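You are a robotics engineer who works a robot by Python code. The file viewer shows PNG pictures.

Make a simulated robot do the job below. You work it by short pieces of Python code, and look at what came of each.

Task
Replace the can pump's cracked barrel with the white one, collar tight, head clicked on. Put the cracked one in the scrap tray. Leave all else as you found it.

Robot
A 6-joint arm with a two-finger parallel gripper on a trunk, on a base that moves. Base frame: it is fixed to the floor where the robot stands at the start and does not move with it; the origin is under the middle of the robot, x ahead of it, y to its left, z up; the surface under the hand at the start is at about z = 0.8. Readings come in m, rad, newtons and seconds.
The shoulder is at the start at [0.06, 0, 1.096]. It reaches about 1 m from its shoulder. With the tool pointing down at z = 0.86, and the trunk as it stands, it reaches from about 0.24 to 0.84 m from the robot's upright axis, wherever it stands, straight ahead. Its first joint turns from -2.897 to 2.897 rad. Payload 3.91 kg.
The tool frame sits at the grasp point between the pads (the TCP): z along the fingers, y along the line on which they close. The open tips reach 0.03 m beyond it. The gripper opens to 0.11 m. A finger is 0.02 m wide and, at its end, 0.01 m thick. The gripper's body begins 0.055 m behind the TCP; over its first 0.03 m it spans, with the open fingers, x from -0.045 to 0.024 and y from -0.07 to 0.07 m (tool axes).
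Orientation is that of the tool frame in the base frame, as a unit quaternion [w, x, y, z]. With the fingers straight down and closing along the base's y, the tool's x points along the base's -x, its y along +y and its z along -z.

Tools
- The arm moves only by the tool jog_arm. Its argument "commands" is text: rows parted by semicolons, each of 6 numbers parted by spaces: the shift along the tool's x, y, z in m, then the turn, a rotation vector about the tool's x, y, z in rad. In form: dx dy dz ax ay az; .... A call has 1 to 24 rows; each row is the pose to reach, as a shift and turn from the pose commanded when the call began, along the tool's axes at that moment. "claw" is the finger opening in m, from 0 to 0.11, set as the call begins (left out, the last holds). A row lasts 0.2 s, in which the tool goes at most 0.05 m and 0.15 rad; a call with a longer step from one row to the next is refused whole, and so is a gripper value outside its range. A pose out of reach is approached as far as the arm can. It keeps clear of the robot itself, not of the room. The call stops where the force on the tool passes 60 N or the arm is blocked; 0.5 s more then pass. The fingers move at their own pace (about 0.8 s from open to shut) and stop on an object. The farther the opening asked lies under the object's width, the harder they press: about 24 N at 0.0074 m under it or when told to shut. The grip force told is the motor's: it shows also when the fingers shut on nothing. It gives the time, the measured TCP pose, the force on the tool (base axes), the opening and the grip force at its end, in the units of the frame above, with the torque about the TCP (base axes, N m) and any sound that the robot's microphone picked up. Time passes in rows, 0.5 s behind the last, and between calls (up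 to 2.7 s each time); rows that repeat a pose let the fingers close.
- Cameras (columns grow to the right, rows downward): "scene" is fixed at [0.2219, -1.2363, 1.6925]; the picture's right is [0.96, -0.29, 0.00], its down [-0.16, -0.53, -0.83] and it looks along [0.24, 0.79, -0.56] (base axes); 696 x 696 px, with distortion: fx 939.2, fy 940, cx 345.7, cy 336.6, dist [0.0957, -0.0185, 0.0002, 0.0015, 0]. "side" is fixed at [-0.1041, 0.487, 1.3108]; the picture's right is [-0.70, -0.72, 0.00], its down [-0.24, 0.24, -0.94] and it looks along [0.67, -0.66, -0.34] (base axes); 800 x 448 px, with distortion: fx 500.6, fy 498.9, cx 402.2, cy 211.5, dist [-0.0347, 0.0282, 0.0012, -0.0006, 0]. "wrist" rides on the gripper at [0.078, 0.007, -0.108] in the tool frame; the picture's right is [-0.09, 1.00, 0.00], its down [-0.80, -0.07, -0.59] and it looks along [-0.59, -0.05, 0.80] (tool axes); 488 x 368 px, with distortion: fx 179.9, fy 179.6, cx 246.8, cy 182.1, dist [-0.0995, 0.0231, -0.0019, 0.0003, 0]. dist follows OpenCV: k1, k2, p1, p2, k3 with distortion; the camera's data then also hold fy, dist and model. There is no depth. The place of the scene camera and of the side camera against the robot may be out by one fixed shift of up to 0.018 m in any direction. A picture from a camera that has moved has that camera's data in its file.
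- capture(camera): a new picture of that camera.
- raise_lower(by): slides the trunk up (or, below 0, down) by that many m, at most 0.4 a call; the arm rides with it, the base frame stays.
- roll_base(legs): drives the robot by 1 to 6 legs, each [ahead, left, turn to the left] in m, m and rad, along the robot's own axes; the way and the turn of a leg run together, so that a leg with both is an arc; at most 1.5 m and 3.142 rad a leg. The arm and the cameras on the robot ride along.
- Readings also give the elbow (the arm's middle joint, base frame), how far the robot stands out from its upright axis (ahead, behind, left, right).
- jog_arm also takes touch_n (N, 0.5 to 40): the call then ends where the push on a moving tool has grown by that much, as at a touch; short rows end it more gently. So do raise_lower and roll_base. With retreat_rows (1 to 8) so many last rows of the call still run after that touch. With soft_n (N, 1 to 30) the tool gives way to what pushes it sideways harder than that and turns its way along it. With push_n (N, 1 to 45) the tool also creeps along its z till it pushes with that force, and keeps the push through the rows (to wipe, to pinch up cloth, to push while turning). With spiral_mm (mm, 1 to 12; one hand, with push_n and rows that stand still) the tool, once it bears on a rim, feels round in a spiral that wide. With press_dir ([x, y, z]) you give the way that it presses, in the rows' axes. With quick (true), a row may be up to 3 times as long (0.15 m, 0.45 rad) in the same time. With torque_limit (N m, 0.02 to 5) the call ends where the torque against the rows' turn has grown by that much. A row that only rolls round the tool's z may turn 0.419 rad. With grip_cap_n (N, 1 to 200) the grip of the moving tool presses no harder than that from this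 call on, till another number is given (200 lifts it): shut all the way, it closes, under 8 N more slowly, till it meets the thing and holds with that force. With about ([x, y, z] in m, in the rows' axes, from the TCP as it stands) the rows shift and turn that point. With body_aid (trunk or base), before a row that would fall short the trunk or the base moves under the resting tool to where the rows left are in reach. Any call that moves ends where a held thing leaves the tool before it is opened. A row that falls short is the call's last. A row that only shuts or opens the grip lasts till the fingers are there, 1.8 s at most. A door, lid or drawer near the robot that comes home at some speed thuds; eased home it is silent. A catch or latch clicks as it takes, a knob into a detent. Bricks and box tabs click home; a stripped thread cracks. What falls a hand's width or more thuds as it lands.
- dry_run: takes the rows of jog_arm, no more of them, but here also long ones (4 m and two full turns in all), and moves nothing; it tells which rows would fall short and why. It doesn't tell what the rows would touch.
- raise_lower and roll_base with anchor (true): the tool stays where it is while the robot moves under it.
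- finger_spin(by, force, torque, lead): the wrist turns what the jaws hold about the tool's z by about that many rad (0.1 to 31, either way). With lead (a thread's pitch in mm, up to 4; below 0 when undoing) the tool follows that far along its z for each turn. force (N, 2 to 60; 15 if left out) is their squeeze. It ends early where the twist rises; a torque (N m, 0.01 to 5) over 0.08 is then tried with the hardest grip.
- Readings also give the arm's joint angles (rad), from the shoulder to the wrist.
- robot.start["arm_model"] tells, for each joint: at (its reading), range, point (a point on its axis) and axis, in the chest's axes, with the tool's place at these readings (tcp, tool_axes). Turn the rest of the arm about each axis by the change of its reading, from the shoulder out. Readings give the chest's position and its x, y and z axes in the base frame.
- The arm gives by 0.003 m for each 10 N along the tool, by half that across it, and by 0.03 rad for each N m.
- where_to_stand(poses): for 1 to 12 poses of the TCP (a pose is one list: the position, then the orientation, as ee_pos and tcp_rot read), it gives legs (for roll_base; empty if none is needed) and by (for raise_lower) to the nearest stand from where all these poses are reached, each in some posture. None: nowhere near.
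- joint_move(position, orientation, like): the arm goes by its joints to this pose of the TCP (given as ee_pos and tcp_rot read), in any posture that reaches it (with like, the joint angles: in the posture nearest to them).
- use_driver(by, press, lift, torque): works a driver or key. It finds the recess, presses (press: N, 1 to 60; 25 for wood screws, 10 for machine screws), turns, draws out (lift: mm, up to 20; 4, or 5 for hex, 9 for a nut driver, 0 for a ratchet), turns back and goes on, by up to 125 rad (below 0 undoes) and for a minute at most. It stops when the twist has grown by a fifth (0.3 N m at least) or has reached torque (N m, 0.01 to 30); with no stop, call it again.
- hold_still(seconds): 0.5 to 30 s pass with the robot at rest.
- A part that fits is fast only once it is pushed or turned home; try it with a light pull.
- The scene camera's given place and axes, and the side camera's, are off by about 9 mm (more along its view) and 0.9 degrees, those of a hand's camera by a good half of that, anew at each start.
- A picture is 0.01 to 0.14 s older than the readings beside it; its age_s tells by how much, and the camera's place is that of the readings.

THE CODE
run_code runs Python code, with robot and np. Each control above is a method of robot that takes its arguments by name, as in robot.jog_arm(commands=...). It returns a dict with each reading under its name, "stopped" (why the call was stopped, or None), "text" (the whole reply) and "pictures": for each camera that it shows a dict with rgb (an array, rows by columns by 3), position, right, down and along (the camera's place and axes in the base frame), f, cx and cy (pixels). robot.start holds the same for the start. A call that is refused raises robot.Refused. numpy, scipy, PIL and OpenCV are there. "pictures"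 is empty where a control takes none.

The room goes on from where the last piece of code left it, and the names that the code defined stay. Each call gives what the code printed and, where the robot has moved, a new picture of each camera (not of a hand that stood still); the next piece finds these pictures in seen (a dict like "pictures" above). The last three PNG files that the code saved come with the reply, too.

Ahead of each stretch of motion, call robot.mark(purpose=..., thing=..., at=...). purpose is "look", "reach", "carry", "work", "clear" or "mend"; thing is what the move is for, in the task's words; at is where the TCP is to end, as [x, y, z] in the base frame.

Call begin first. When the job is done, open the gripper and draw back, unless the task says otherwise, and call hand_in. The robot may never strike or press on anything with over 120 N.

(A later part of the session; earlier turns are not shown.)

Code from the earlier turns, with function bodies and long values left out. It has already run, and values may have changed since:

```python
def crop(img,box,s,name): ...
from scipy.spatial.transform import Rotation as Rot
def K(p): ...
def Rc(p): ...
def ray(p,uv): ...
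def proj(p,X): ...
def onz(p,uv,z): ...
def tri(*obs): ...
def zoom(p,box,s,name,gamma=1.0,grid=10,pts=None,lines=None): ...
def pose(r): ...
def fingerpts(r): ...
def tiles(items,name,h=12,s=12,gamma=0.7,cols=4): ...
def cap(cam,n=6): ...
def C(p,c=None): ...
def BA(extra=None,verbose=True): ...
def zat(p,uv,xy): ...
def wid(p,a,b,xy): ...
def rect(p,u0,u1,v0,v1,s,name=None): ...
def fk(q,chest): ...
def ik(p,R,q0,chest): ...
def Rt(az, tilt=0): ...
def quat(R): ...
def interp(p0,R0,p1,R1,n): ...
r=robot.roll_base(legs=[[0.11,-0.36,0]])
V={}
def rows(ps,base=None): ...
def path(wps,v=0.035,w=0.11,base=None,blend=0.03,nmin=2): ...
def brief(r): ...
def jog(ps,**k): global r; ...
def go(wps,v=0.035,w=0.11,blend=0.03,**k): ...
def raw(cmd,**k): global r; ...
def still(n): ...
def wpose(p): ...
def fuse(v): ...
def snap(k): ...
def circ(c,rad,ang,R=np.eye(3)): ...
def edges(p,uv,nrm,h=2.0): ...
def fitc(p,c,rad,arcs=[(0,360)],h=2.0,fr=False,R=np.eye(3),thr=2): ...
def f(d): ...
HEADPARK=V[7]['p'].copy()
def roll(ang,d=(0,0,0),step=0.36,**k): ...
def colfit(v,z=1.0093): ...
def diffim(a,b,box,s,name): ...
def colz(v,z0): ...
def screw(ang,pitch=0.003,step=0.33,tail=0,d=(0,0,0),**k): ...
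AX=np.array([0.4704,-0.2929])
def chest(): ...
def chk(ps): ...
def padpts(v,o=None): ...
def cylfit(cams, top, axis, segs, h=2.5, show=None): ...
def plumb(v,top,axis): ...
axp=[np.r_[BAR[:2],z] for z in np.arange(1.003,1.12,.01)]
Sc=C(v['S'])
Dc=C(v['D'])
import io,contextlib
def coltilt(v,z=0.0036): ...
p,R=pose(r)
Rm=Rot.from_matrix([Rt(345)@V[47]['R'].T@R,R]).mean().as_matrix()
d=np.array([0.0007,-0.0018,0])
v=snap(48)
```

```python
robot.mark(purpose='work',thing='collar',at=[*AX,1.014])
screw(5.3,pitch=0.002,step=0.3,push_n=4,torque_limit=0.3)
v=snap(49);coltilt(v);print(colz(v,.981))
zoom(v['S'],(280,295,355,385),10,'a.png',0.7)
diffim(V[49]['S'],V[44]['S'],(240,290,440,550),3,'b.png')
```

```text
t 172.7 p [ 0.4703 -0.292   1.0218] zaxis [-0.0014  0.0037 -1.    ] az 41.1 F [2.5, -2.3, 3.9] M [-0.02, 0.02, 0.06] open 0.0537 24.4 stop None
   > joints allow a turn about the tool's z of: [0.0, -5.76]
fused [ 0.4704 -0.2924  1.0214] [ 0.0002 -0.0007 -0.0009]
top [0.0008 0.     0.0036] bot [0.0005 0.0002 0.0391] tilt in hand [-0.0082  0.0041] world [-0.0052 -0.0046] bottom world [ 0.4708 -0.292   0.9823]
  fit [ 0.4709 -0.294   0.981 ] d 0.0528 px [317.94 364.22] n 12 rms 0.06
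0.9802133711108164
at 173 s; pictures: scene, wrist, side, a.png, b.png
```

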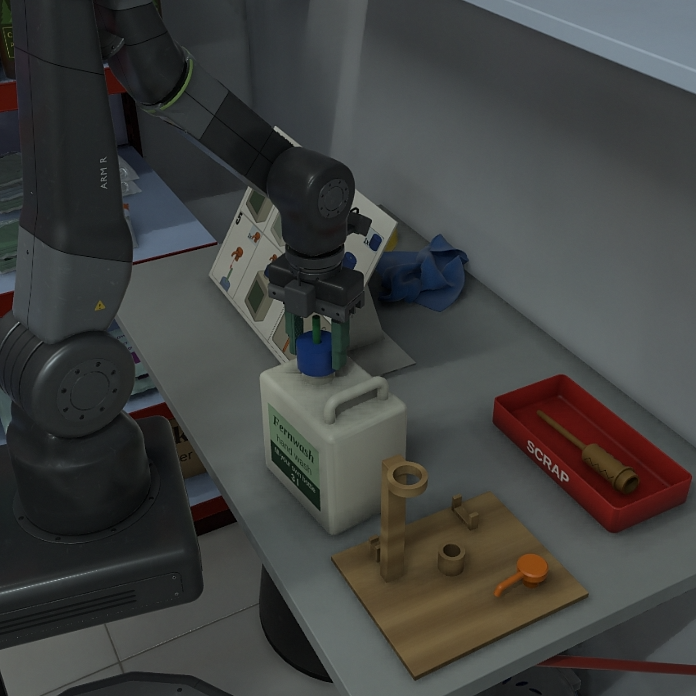

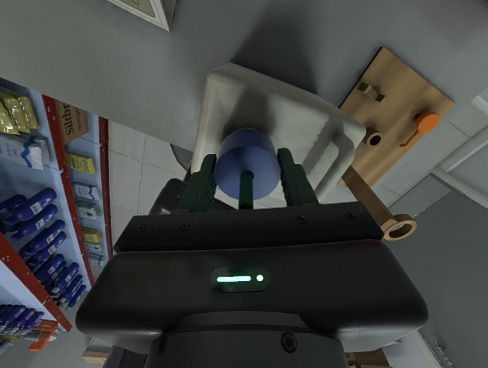

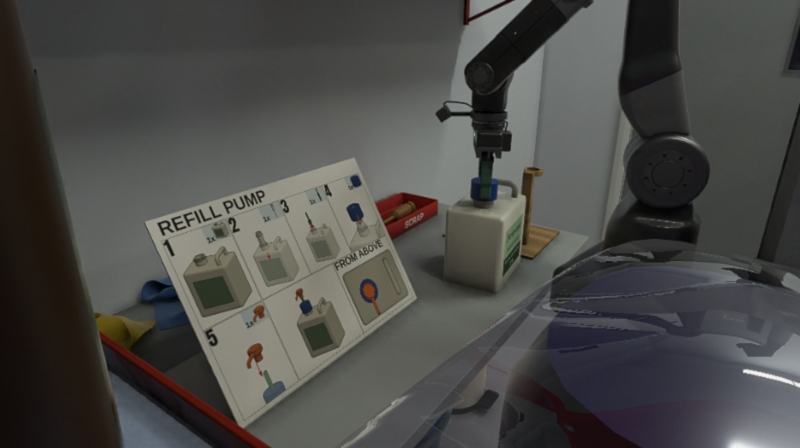

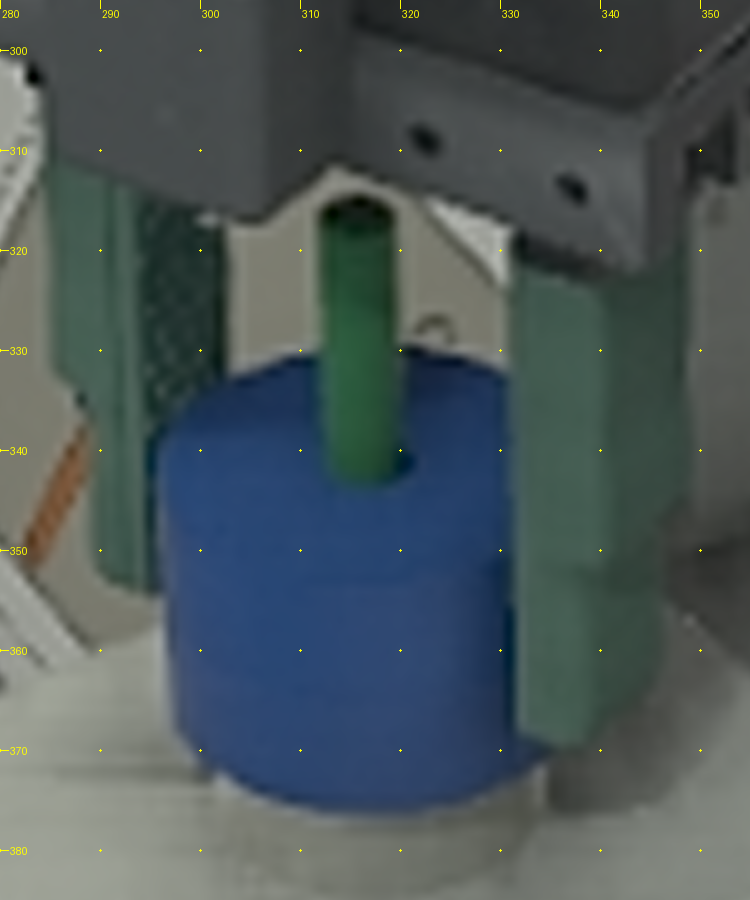

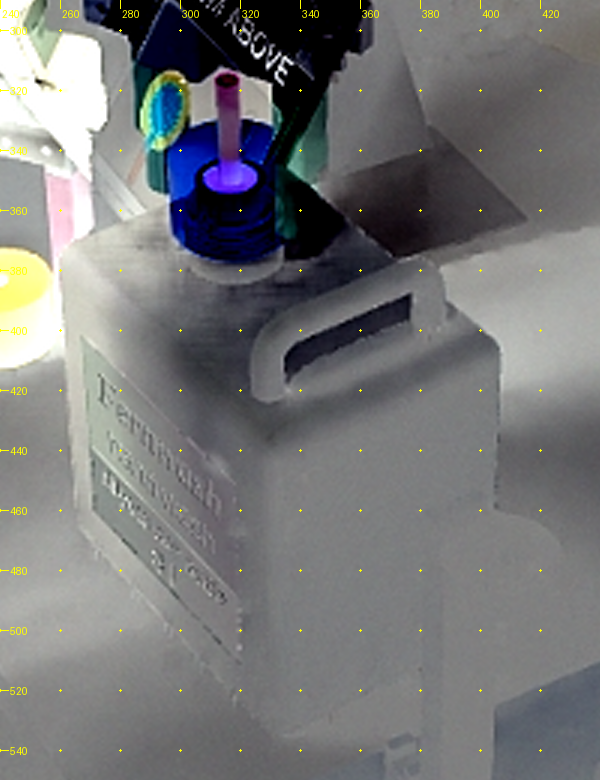

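```python
for k,z in((50,.9775),(51,.975)):
    raw(still(1),claw=0.066)
    screw(-5.65,pitch=0.0005,step=0.38)
    raw(still(1),claw=0.0)
    screw(5.62,pitch=0.003,step=0.33,push_n=3,torque_limit=0.3)
    v=snap(k);coltilt(v);print(colz(v,z))
    if r['stopped']: break
zoom(v['S'],(280,295,355,385),10,'a.png',0.7)
diffim(v['S'],V[49]['S'],(240,290,440,550),3,'b.png')
```

```text
t 173.9 p [ 0.4704 -0.2926  1.0223] zaxis [-0.0033  0.0031 -1.    ] az 40.9 F [-0.5, -0.4, -0.4] M [0.04, -0.01, 0.03] open 0.0655 0.1 stop None
   > mean force: [-0.48, -0.78, 0.54]
   > joints allow a turn about the tool's z of: [0.0, -5.76]
t 177.7 p [ 0.4711 -0.2927  1.0202] zaxis [-0.004  -0.0002 -1.    ] az 5.2 F [-0.7, -0.9, -0.4] M [-0.01, 0.02, 0.0] open 0.0655 0.1 stop None
   > joints allow a turn about the tool's z of: [5.76, -0.175]
t 179.1 p [ 0.4707 -0.2926  1.0207] zaxis [-0.0043  0.0058 -1.    ] az 5.3 F [-0.9, 2.5, 0.0] M [0.04, 0.0, 0.0] open 0.0531 24.1 stop None
   > mean force: [-0.17, 1.46, 0.2]
   > joints allow a turn about the tool's z of: [5.76, -0.175]
t 183.5 p [ 0.4706 -0.2928  1.0188] zaxis [-0.0059  0.0041 -1.    ] az 42.8 F [-0.8, -0.3, 0.8] M [-0.01, -0.09, 0.04] open 0.0531 23.9 stop None
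   > joints allow a turn about the tool's z of: [0.175, -5.76]
fused [ 0.4704 -0.293   1.0187] [-0.0005 -0.0004 -0.0002]
top [ 0.001  -0.      0.0036] bot [0.0005 0.0001 0.0391] tilt in hand [-0.0116  0.0028] world [-0.0119 -0.0053] bottom world [ 0.4706 -0.2925  0.9796]
  fit [ 0.4708 -0.2922  0.9775] d 0.0528 px [317.54 365.67] n 12 rms 0.15
0.9775
t 184.6 p [ 0.47   -0.2924  1.0182] zaxis [-0.0048  0.0067 -1.    ] az 43.3 F [0.4, -0.1, 0.1] M [0.03, -0.01, 0.02] open 0.0664 0.1 stop None
   > mean force: [-0.15, -0.61, 0.25]
   > joints allow a turn about the tool's z of: [0.175, -5.76]
t 188.4 p [ 0.4696 -0.2931  1.0176] zaxis [-0.0003  0.006  -1.    ] az 6.5 F [-1.2, 0.6, -0.8] M [0.0, 0.01, 0.01] open 0.0664 0.0 stop None
   > joints allow a turn about the tool's z of: [5.76, -0.175]
t 189.7 p [ 0.4702 -0.2923  1.0185] zaxis [ 0.0017  0.0061 -1.    ] az 6.4 F [0.0, 2.4, 0.7] M [0.09, 0.14, -0.01] open 0.0524 24.4 stop None
   > mean force: [-0.04, 1.12, 0.56]
   > joints allow a turn about the tool's z of: [5.76, -0.175]
t 193.9 p [ 0.4706 -0.2924  1.0146] zaxis [-0.0034  0.0029 -1.    ] az 44.6 F [-1.3, 2.8, 1.5] M [0.2, 0.09, 0.02] open 0.0525 23.3 stop None
   > joints allow a turn about the tool's z of: [0.175, -5.76]
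fused [ 0.4708 -0.2925  1.0153] [ 0.0004 -0.0003  0.0014]
top [0.0001 0.0001 0.0036] bot [-0.0003  0.      0.0391] tilt in hand [-0.0105 -0.0023] world [-0.0111 -0.0023] bottom world [ 0.4705 -0.2926  0.9762]
  fit [ 0.4704 -0.2922  0.975 ] d 0.0528 px [317.31 367.32] n 13 rms 0.08
0.974920901480306
at 194 s; pictures: scene, wrist, side, a.png, b.png
```

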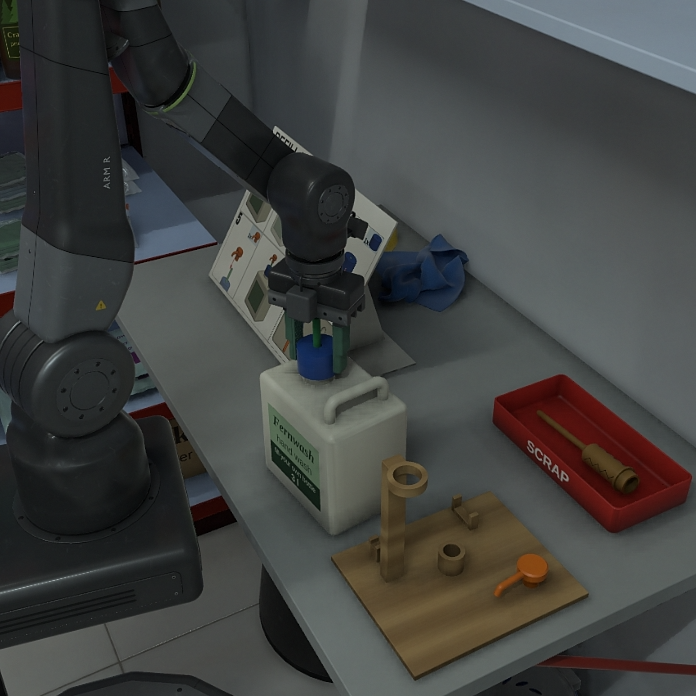

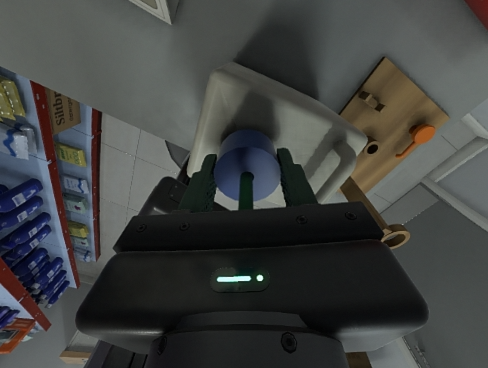

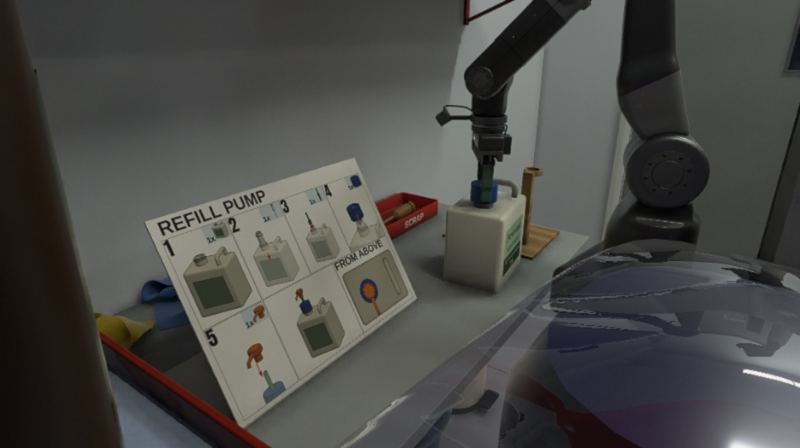

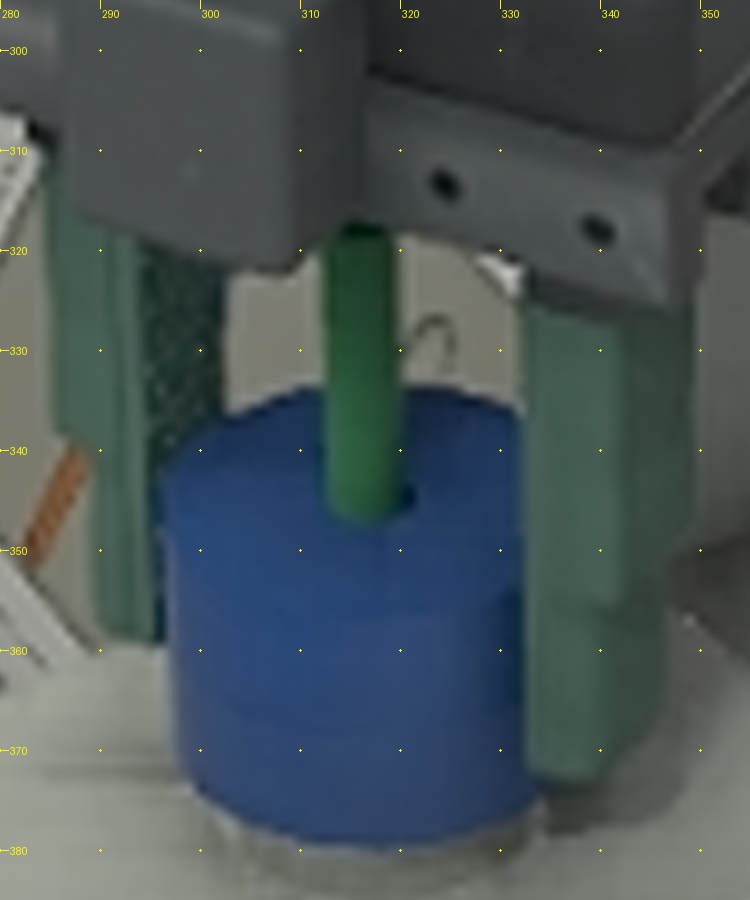

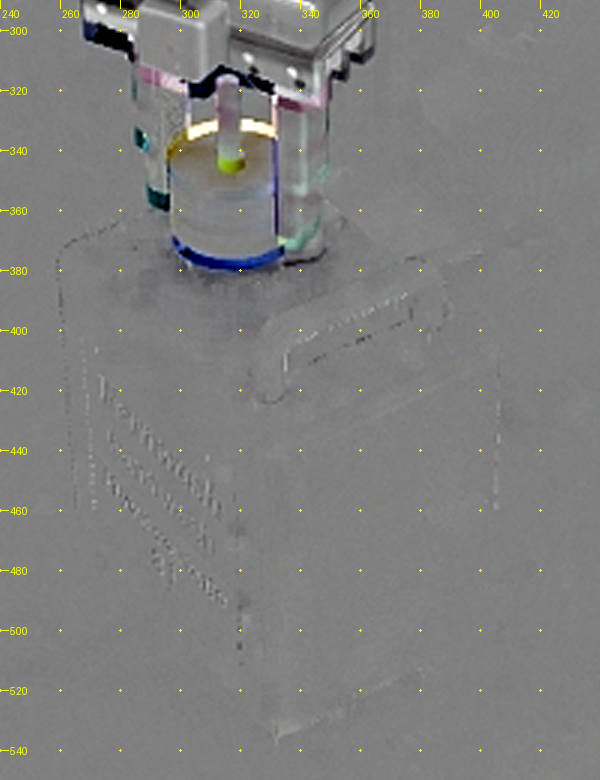

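```python
raw(still(1),claw=0.066)
screw(-5.1,pitch=0.0003,step=0.38)
raw(still(1),claw=0.0)
q0=r['joint angles'][6]
A=[.13,.38,.68,.98,1.26,1.5,1.68,1.8]+list(np.arange(1.87,2.95,.07))
raw('; '.join('0 0 %.5f 0 0 %.4f'%(.003*a/2/np.pi,a) for a in A[:24]),push_n=4,torque_limit=0.25)
print('turned',r['joint angles'][6]-q0)
v=snap(52);coltilt(v);print(colz(v,.974))
zoom(v['S'],(280,295,355,385),10,'a.png',0.7)
diffim(v['S'],V[51]['S'],(240,290,440,550),3,'b.png')
```

```text
t 194.7 p [ 0.4694 -0.2928  1.0142] zaxis [-0.0034  0.0029 -1.    ] az 44.6 F [-0.2, 0.7, 0.5] M [-0.02, 0.04, 0.02] open 0.0664 0.2 stop None
   > mean force: [-0.06, 1.07, 0.45]
   > joints allow a turn about the tool's z of: [0.175, -5.76]
t 198.1 p [ 0.47   -0.2928  1.0137] zaxis [ 0. -0. -1.] az 337.0 F [-0.1, -0.5, -0.1] M [-0.02, -0.04, -0.01] open 0.0664 0.0 stop None
   > joints allow a turn about the tool's z of: [5.236, -0.698]
t 199.2 p [ 0.4695 -0.2927  1.0132] zaxis [ 0. -0. -1.] az 337.2 F [-0.3, -0.9, 1.0] M [-0.02, 0.03, -0.05] open 0.0522 23.6 stop None
   > mean force: [-0.38, -0.26, 0.46]
   > joints allow a turn about the tool's z of: [5.236, -0.698]
t 203.3 p [ 0.4706 -0.293   1.014 ] zaxis [ 0.004   0.0006 -1.    ] az 198.2 F [-0.3, -1.0, 1.0] M [-0.15, -0.02, -0.25] open 0.052 22.7 stop stopped in row 19: the torque grew by the amount asked; the commanded pose is now the measured one
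   > joints allow a turn about the tool's z of: [2.793, -3.142]
   > stopped in row 19: the torque grew by the amount asked; the commanded pose is now the measured one
turned 2.422
fused [ 0.4701 -0.2929  1.0133] [-0.001   0.0002 -0.0014]
top [0.0005 0.0001 0.0036] bot [0.0003 0.0002 0.0391] tilt in hand [-0.0065  0.0045] world [0.0079 0.0057] bottom world [ 0.4699 -0.2928  0.9742]
  fit [ 0.4708 -0.2931  0.974 ] d 0.0528 px [317.8  368.29] n 13 rms 0.12
0.9736041441501699
at 203 s; pictures: scene, wrist, side, a.png, b.png
```

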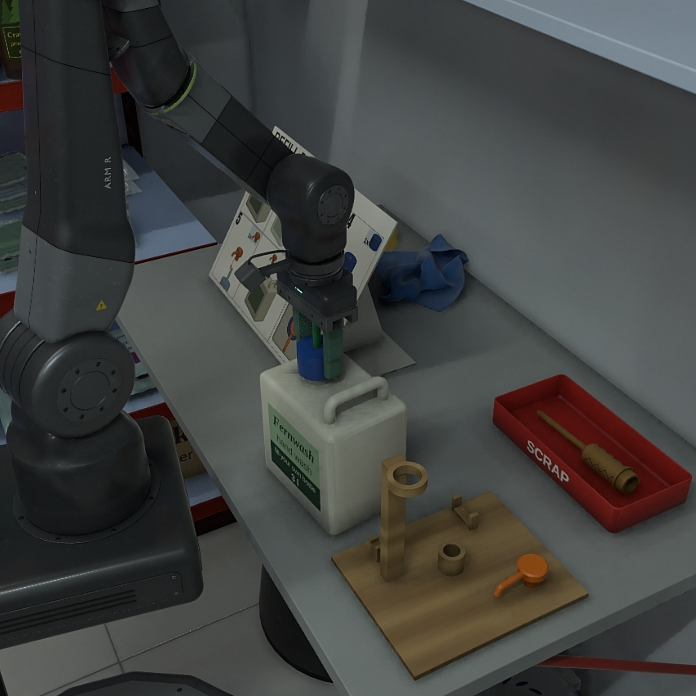

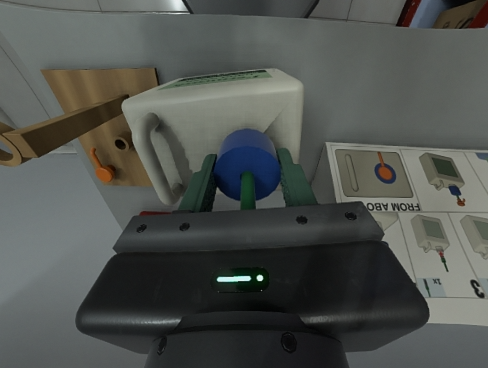

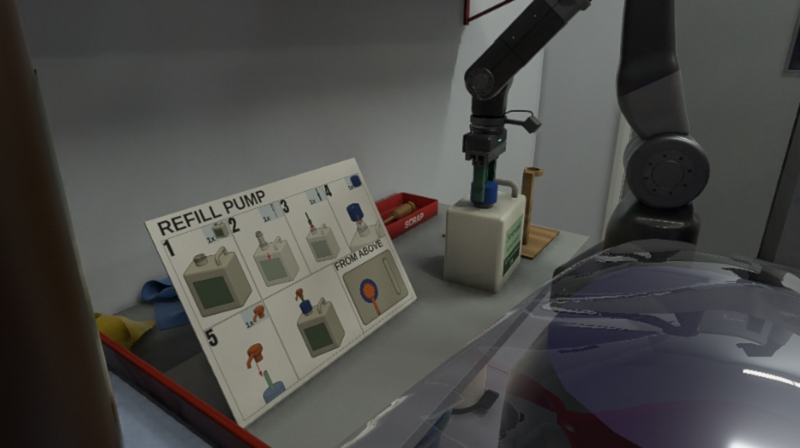

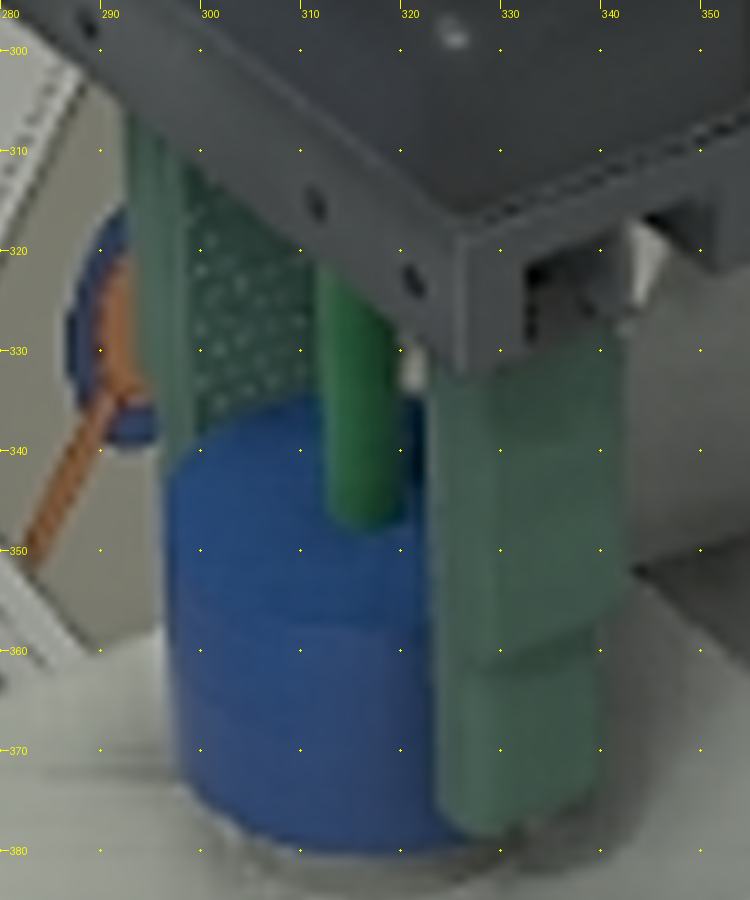

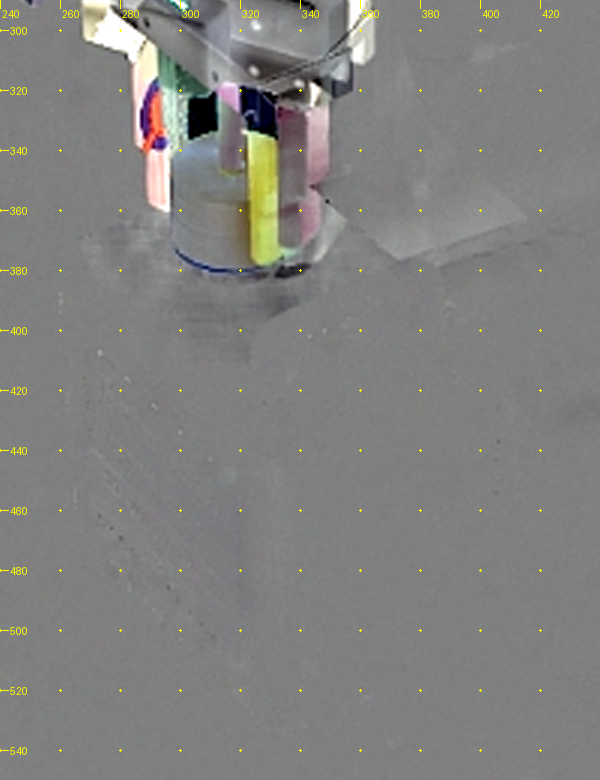

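```python
q0=r['joint angles'][6]
raw('; '.join('0 0 0 0 0 %.4f'%a for a in np.arange(.015,.19,.015)),push_n=6,torque_limit=0.75)
print('turned',r['joint angles'][6]-q0)
v=snap(53);coltilt(v);print(colz(v,.974))
diffim(v['S'],V[52]['S'],(240,290,440,550),3,'b.png')
diffim(v['W'],V[52]['W'],(100,50,330,220),4,'c.png')
```

```text
t 207.6 p [ 0.4708 -0.2928  1.0139] zaxis [ 0.002   0.0002 -1.    ] az 193.4 F [-1.6, -1.6, 1.1] M [0.36, 0.01, -0.03] open 0.052 23.0 stop stopped in row 9: the torque grew by the amount asked; the commanded pose is now the measured one
   > joints allow a turn about the tool's z of: [2.793, -3.142]
   > stopped in row 9: the torque grew by the amount asked; the commanded pose is now the measured one
turned 0.086
fused [ 0.4711 -0.2929  1.0133] [ 0.0006 -0.0001 -0.0011]
top [0.0004 0.0001 0.0036] bot [0.0002 0.0002 0.0391] tilt in hand [-0.0049  0.0025] world [0.0048 0.0035] bottom world [ 0.4709 -0.2927  0.9742]
  fit [ 0.4711 -0.293   0.974 ] d 0.0528 px [318.03 368.19] n 13 rms 0.10
0.9738416576600679
at 208 s; pictures: scene, wrist, side, b.png, c.png
```

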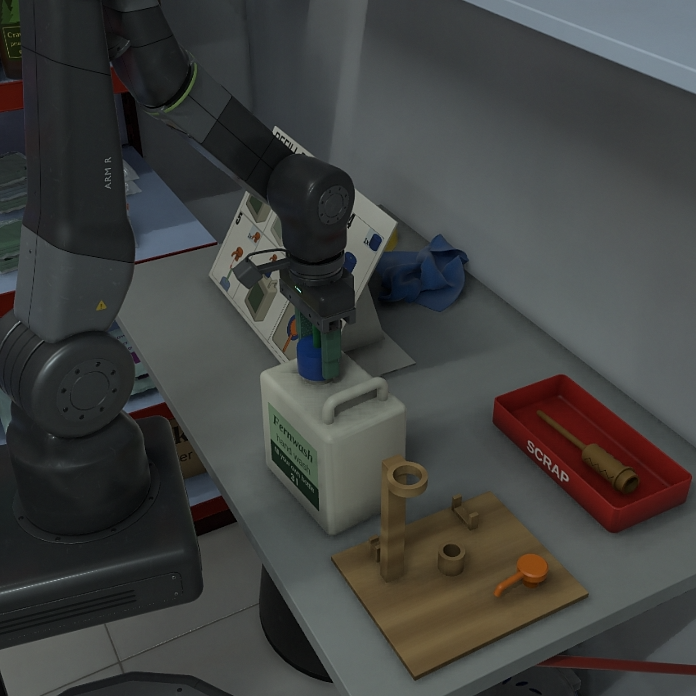

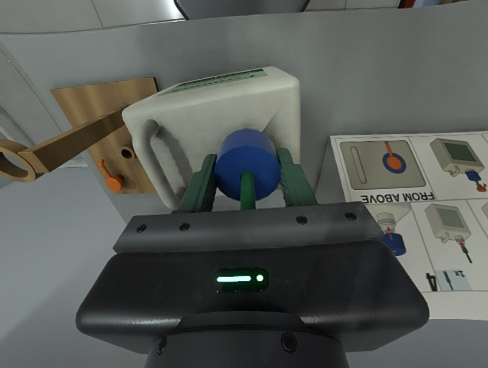

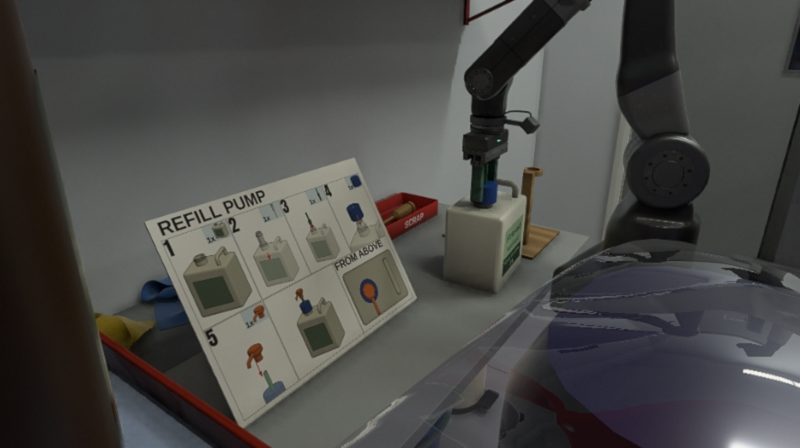

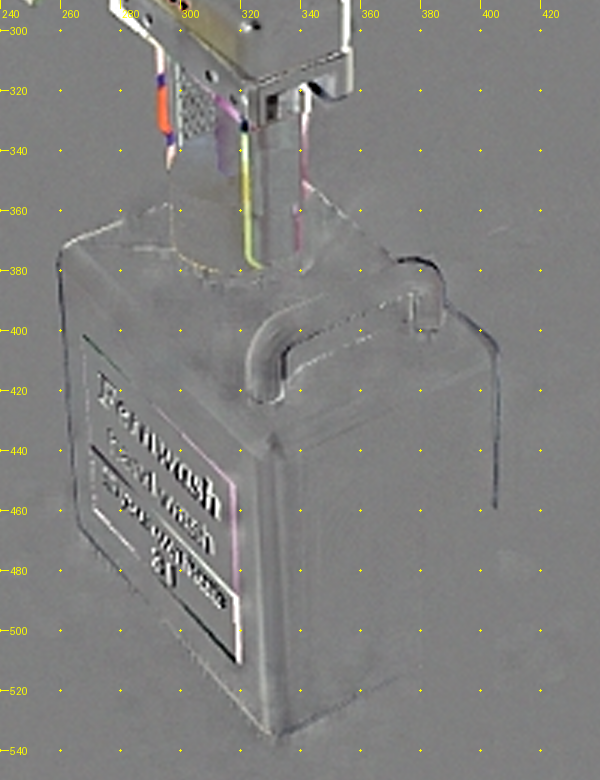

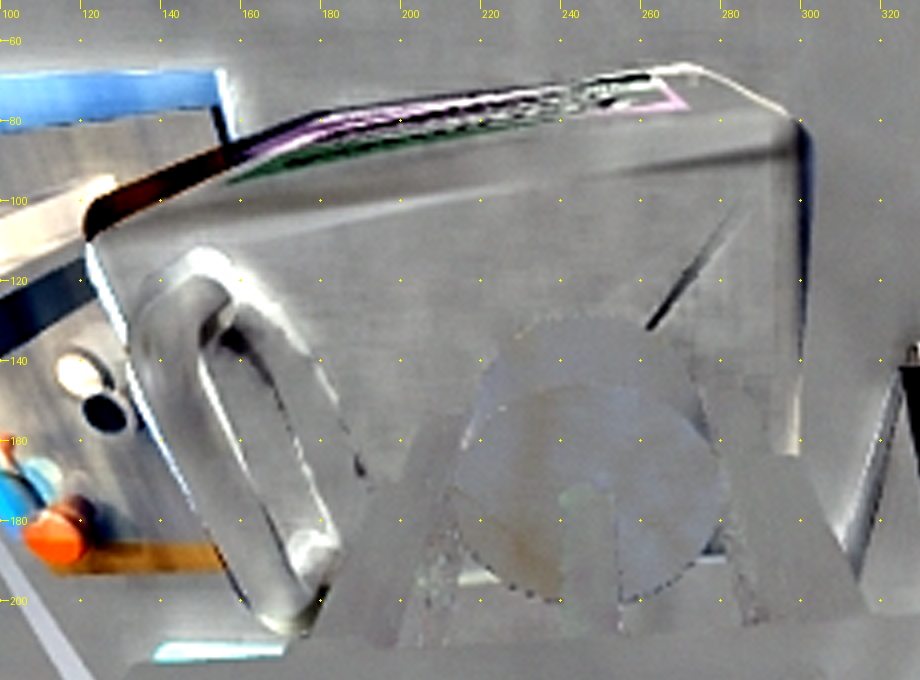

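```python
Sc=C(V[53]['S'])
h0,u0,_=fitc(C(V[8]['S']),[0.6595,-0.560,0.8345],.0172,[(-20,160)])
h1,u1,e=fitc(Sc,[0.6555,-0.562,0.8345],.0172,[(-20,160)],h=3)
HP=HEADPARK+(h1-h0); print(HP)
zoom(V[53]['S'],(485,540,560,605),10,'c.png',0.7,pts=e)
p,R=pose(r)
robot.mark(purpose='clear',thing='collar',at=list(p))
raw(still(1),claw=0.068)
robot.mark(purpose='reach',thing='pump head',at=list(HP))
p,R=pose(r)
go([([p[0],p[1],1.135],None),([HP[0]+.001,HP[1],1.07],Rt(198)),([HP[0]+.001,HP[1],0.88],None)],v=0.04,blend=0.04)
v=snap(54);Wc=C(v['W'])
c,u,e=fitc(Wc,h1,.0175,[(-70,110)],fr=True,h=3);print(c-v['p'],tri((Wc,u),(Sc,u1)))
zoom(v['W'],(195,75,300,195),8,'a.png',0.7,pts=e)
zoom(v['S'],(285,305,350,390),10,'b.png',0.7)
```

```text
fit [ 0.659  -0.5606  0.8345] d 0.0344 px [535.53 562.79] n 36 rms 0.19
  fit [ 0.6536 -0.5618  0.8345] d 0.0344 px [531.83 564.53] n 36 rms 0.17
[ 0.6525 -0.5606  0.8505]
t 208.1 p [ 0.4711 -0.2917  1.014 ] zaxis [ 0.002   0.0002 -1.    ] az 193.6 F [-0.1, 0.5, 0.8] M [0.03, 0.03, 0.03] open 0.0683 0.1 stop None
   > mean force: [-0.51, -0.25, 0.24]
   > joints allow a turn about the tool's z of: [2.793, -3.142]
t 212.4 p [ 0.6518 -0.5621  0.8794] zaxis [ 0.002   0.0003 -1.    ] az 197.9 F [0.5, 0.3, 0.1] M [0.03, -0.02, 0.0] open 0.0683 0.0 stop None
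   > joints allow a turn about the tool's z of: [3.491, -2.443]
fused [ 0.6523 -0.5624  0.8798] [ 0.001  -0.0005  0.0008]
  fit [ 0.6531 -0.5621  0.8345] d 0.0342 px [247.03 153.26] n 36 rms 0.11
[ 0.0008  0.0003 -0.0453] (array([ 0.6532, -0.5621,  0.8348]), [0.0002, 0.0002])
at 212 s; pictures: scene, wrist, side, c.png, a.png, b.png
```

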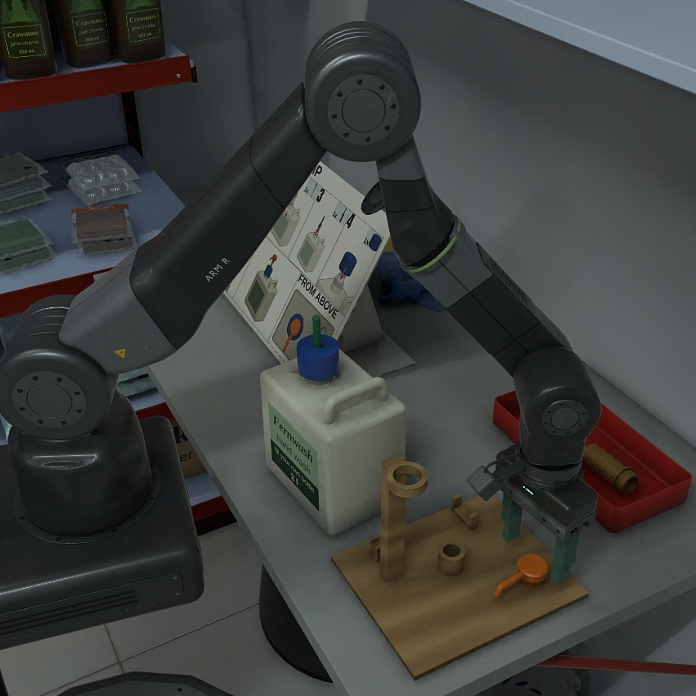

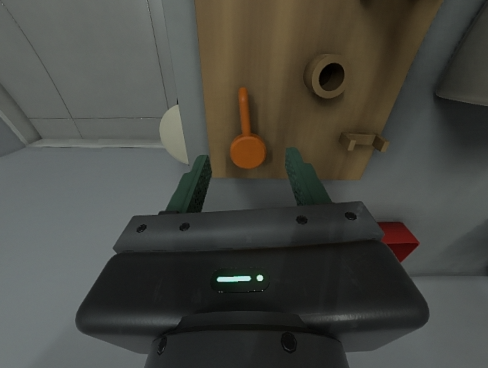

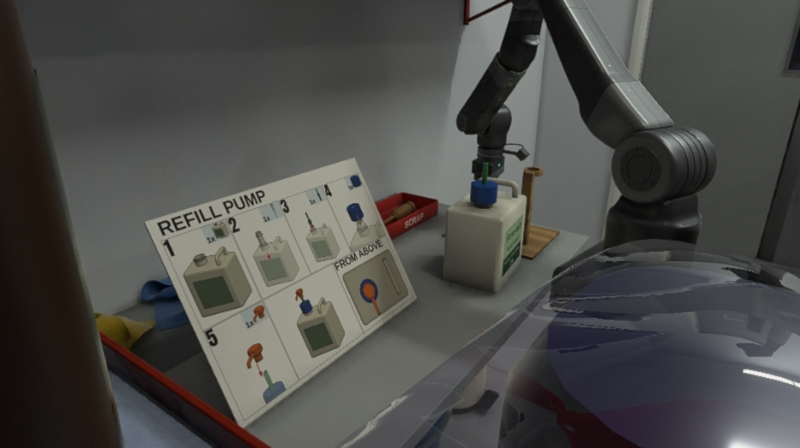

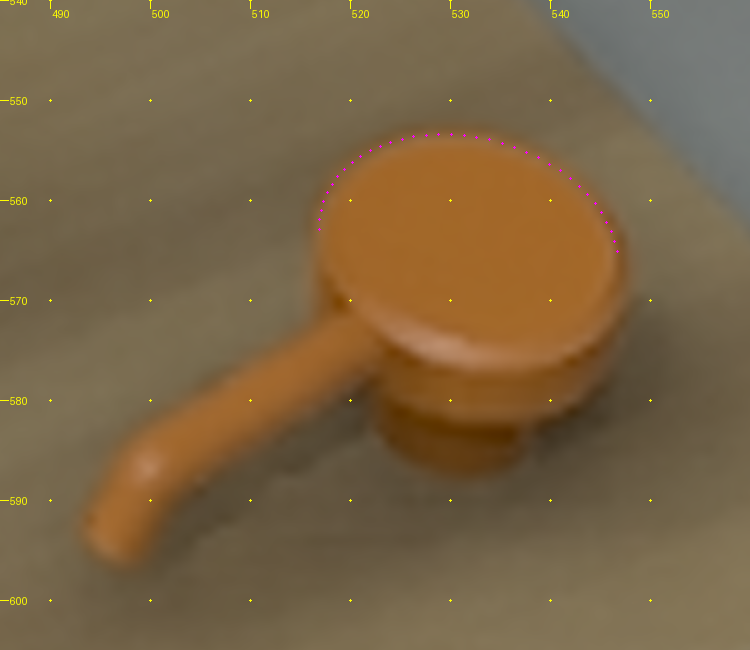

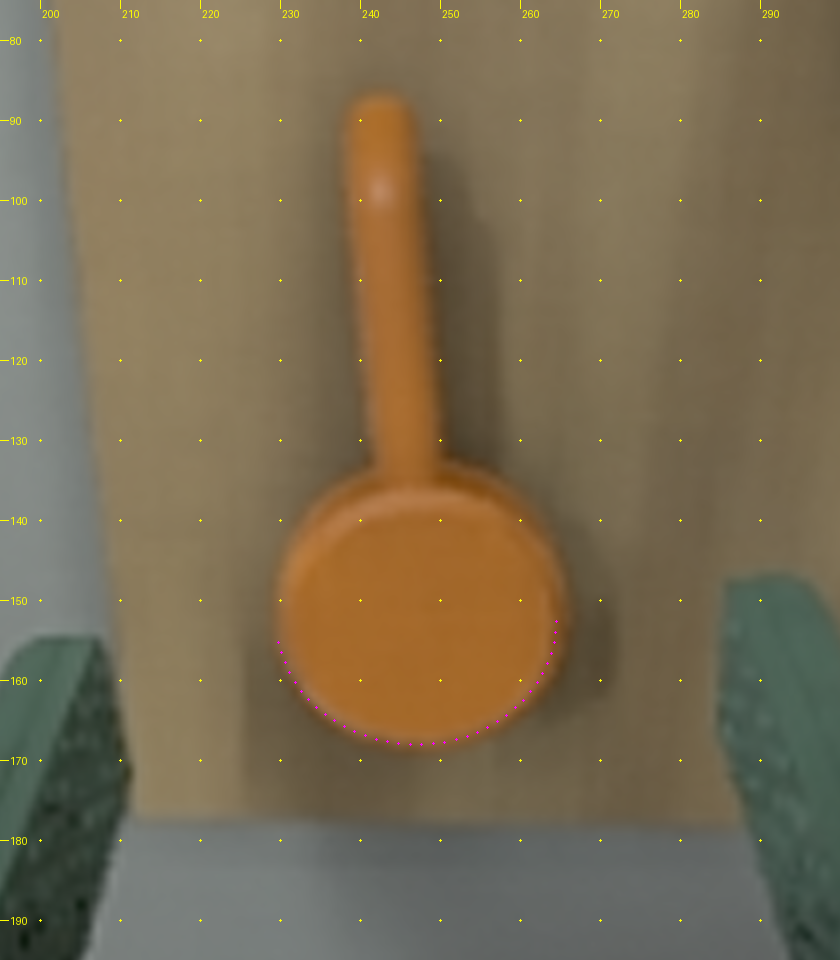

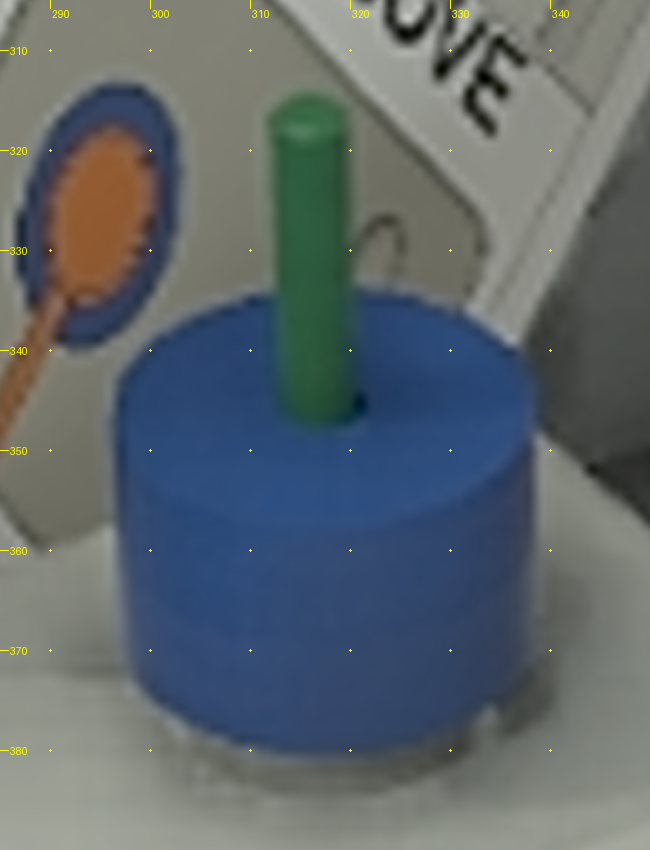

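```python
p,R=pose(r)
go([(p+[0.0007,0.0004,-0.0295],None)],v=0.012,claw=0.05)
raw(still(1),claw=0.0)
v=snap(55)
assert 0.032<r['opening']<0.038
robot.mark(purpose='carry',thing='pump head',at=[*AX,1.096])
p,R=pose(r)
go([(p+[0,0,.02],None)],v=0.006,touch_n=4)
assert not r['stopped']
p,R=pose(r)
go([([p[0],p[1],1.09],None),([*AX,1.15],Rt(197.6)),([*AX,1.105],None)],v=0.038,blend=0.04)
v=snap(56);Sc=C(v['S']);Wc=C(v['W']);Dc=C(v['D'])
zoom(v['S'],(275,275,350,360),11,'a.png',0.7,pts=proj(Sc,axp))
zoom(v['D'],(465,130,520,190),15,'b.png',0.7,pts=proj(Dc,axp))
zoom(v['W'],(195,80,300,195),8,'c.png',0.7)
```

```text
t 213.9 p [ 0.6526 -0.5606  0.8504] zaxis [ 0.  0. -1.] az 197.9 F [1.1, -0.5, 0.2] M [-0.01, 0.02, -0.01] open 0.0502 0.1 stop None
   > joints allow a turn about the tool's z of: [3.491, -2.443]
t 214.8 p [ 0.6525 -0.5607  0.8505] zaxis [-0.0043  0.0014 -1.    ] az 197.9 F [-0.2, 1.4, 0.6] M [0.03, 0.02, 0.01] open 0.0348 23.9 stop None
   > mean force: [-0.06, 0.5, 0.11]
   > joints allow a turn about the tool's z of: [3.491, -2.443]
fused [ 0.6532 -0.5611  0.851 ] [ 0.0015 -0.0008  0.0011]
t 216.2 p [ 0.6537 -0.562   0.8714] zaxis [-0.002  -0.0003 -1.    ] az 197.9 F [0.4, -0.1, -0.3] M [0.0, 0.02, -0.04] open 0.0348 24.0 stop None
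   > joints allow a turn about the tool's z of: [3.491, -2.443]
t 220.0 p [ 0.4672 -0.2906  1.1031] zaxis [-0.002  -0.0003 -1.    ] az 197.9 F [-0.2, -0.3, -0.5] M [0.01, -0.02, 0.0] open 0.0348 24.0 stop None
   > joints allow a turn about the tool's z of: [2.793, -3.142]
fused [ 0.4682 -0.2907  1.1026] [ 0.0019 -0.0002 -0.001 ]
at 220 s; pictures: scene, wrist, side, a.png, b.png, c.png
```

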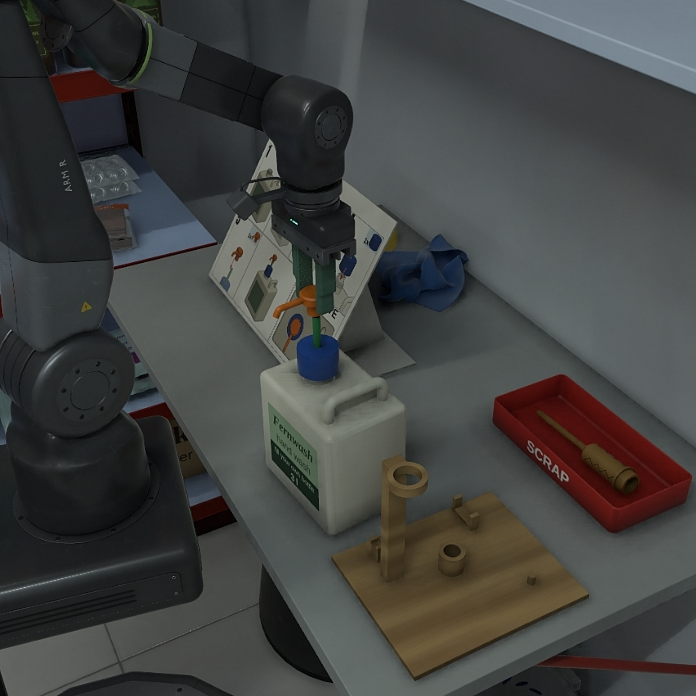

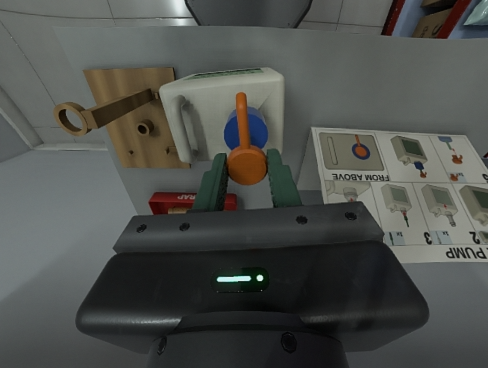

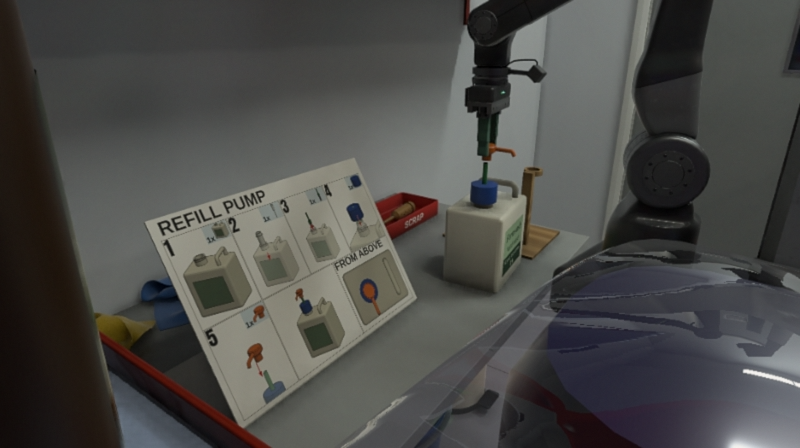

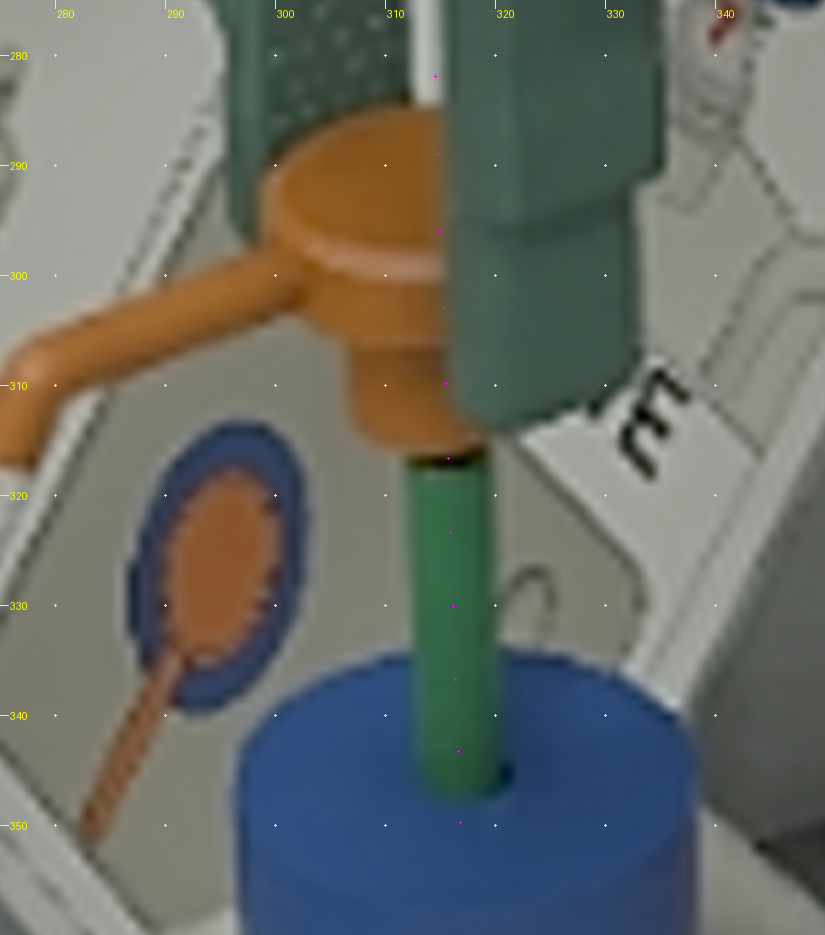

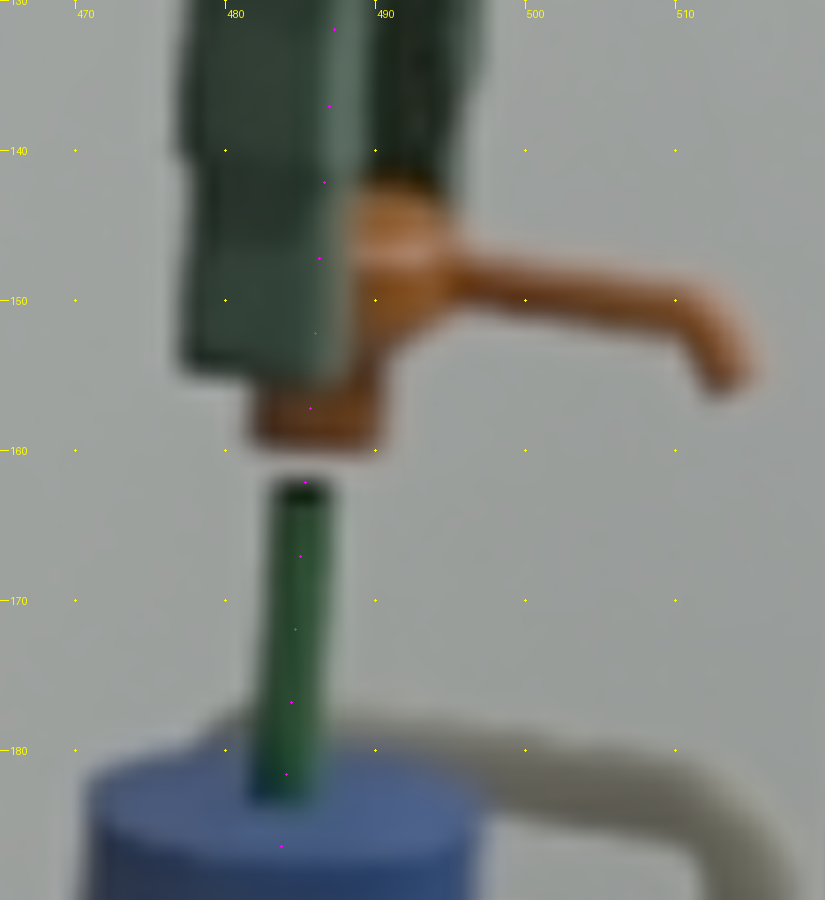

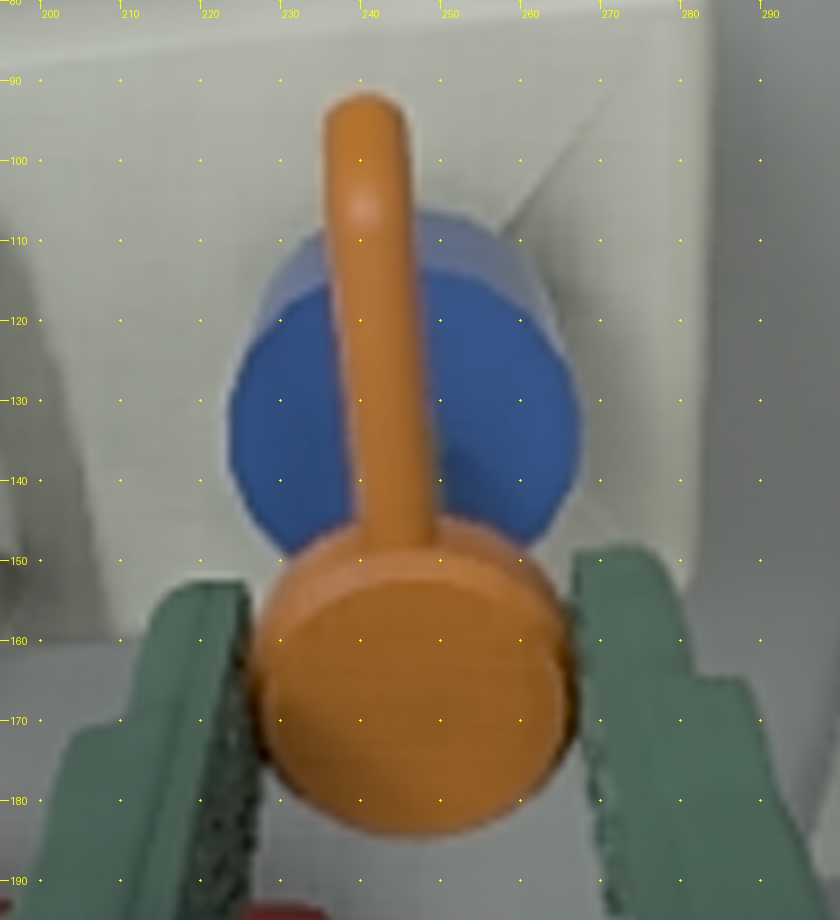

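```python
p,R=pose(r)
d=np.array([0.0015,-0.0005,0])
jog([(p+d+[0,0,-z],R) for z in(.001,.0025,.0045,.0065,.0085,.011,.0135,.016,.018,.02)],touch_n=3)
v=snap(57);Sc=C(v['S']);Wc=C(v['W']);Dc=C(v['D'])
zoom(v['S'],(275,275,350,360),11,'a.png',0.7,pts=proj(Sc,axp))
zoom(v['D'],(465,130,520,190),15,'b.png',0.7,pts=proj(Dc,axp))
zoom(v['W'],(195,80,300,195),8,'c.png',0.7)
```

```text
t 222.1 p [ 0.4697 -0.292   1.0926] zaxis [ 0.0023 -0.0017 -1.    ] az 197.9 F [-0.6, 0.6, -0.4] M [0.0, 0.03, 0.03] open 0.0348 24.2 stop stopped in row 8: the force on the tool changed by as much as was asked; the commanded pose now lies on the row's line, as far along as the tool got
   > joints allow a turn about the tool's z of: [2.793, -3.142]
   > stopped in row 8: the force on the tool changed by as much as was asked; the commanded pose now lies on the row's line, as far along as the tool got
fused [ 0.4701 -0.2924  1.0923] [ 0.0009 -0.0007 -0.0006]
at 222 s; pictures: scene, wrist, side, a.png, b.png, c.png
```

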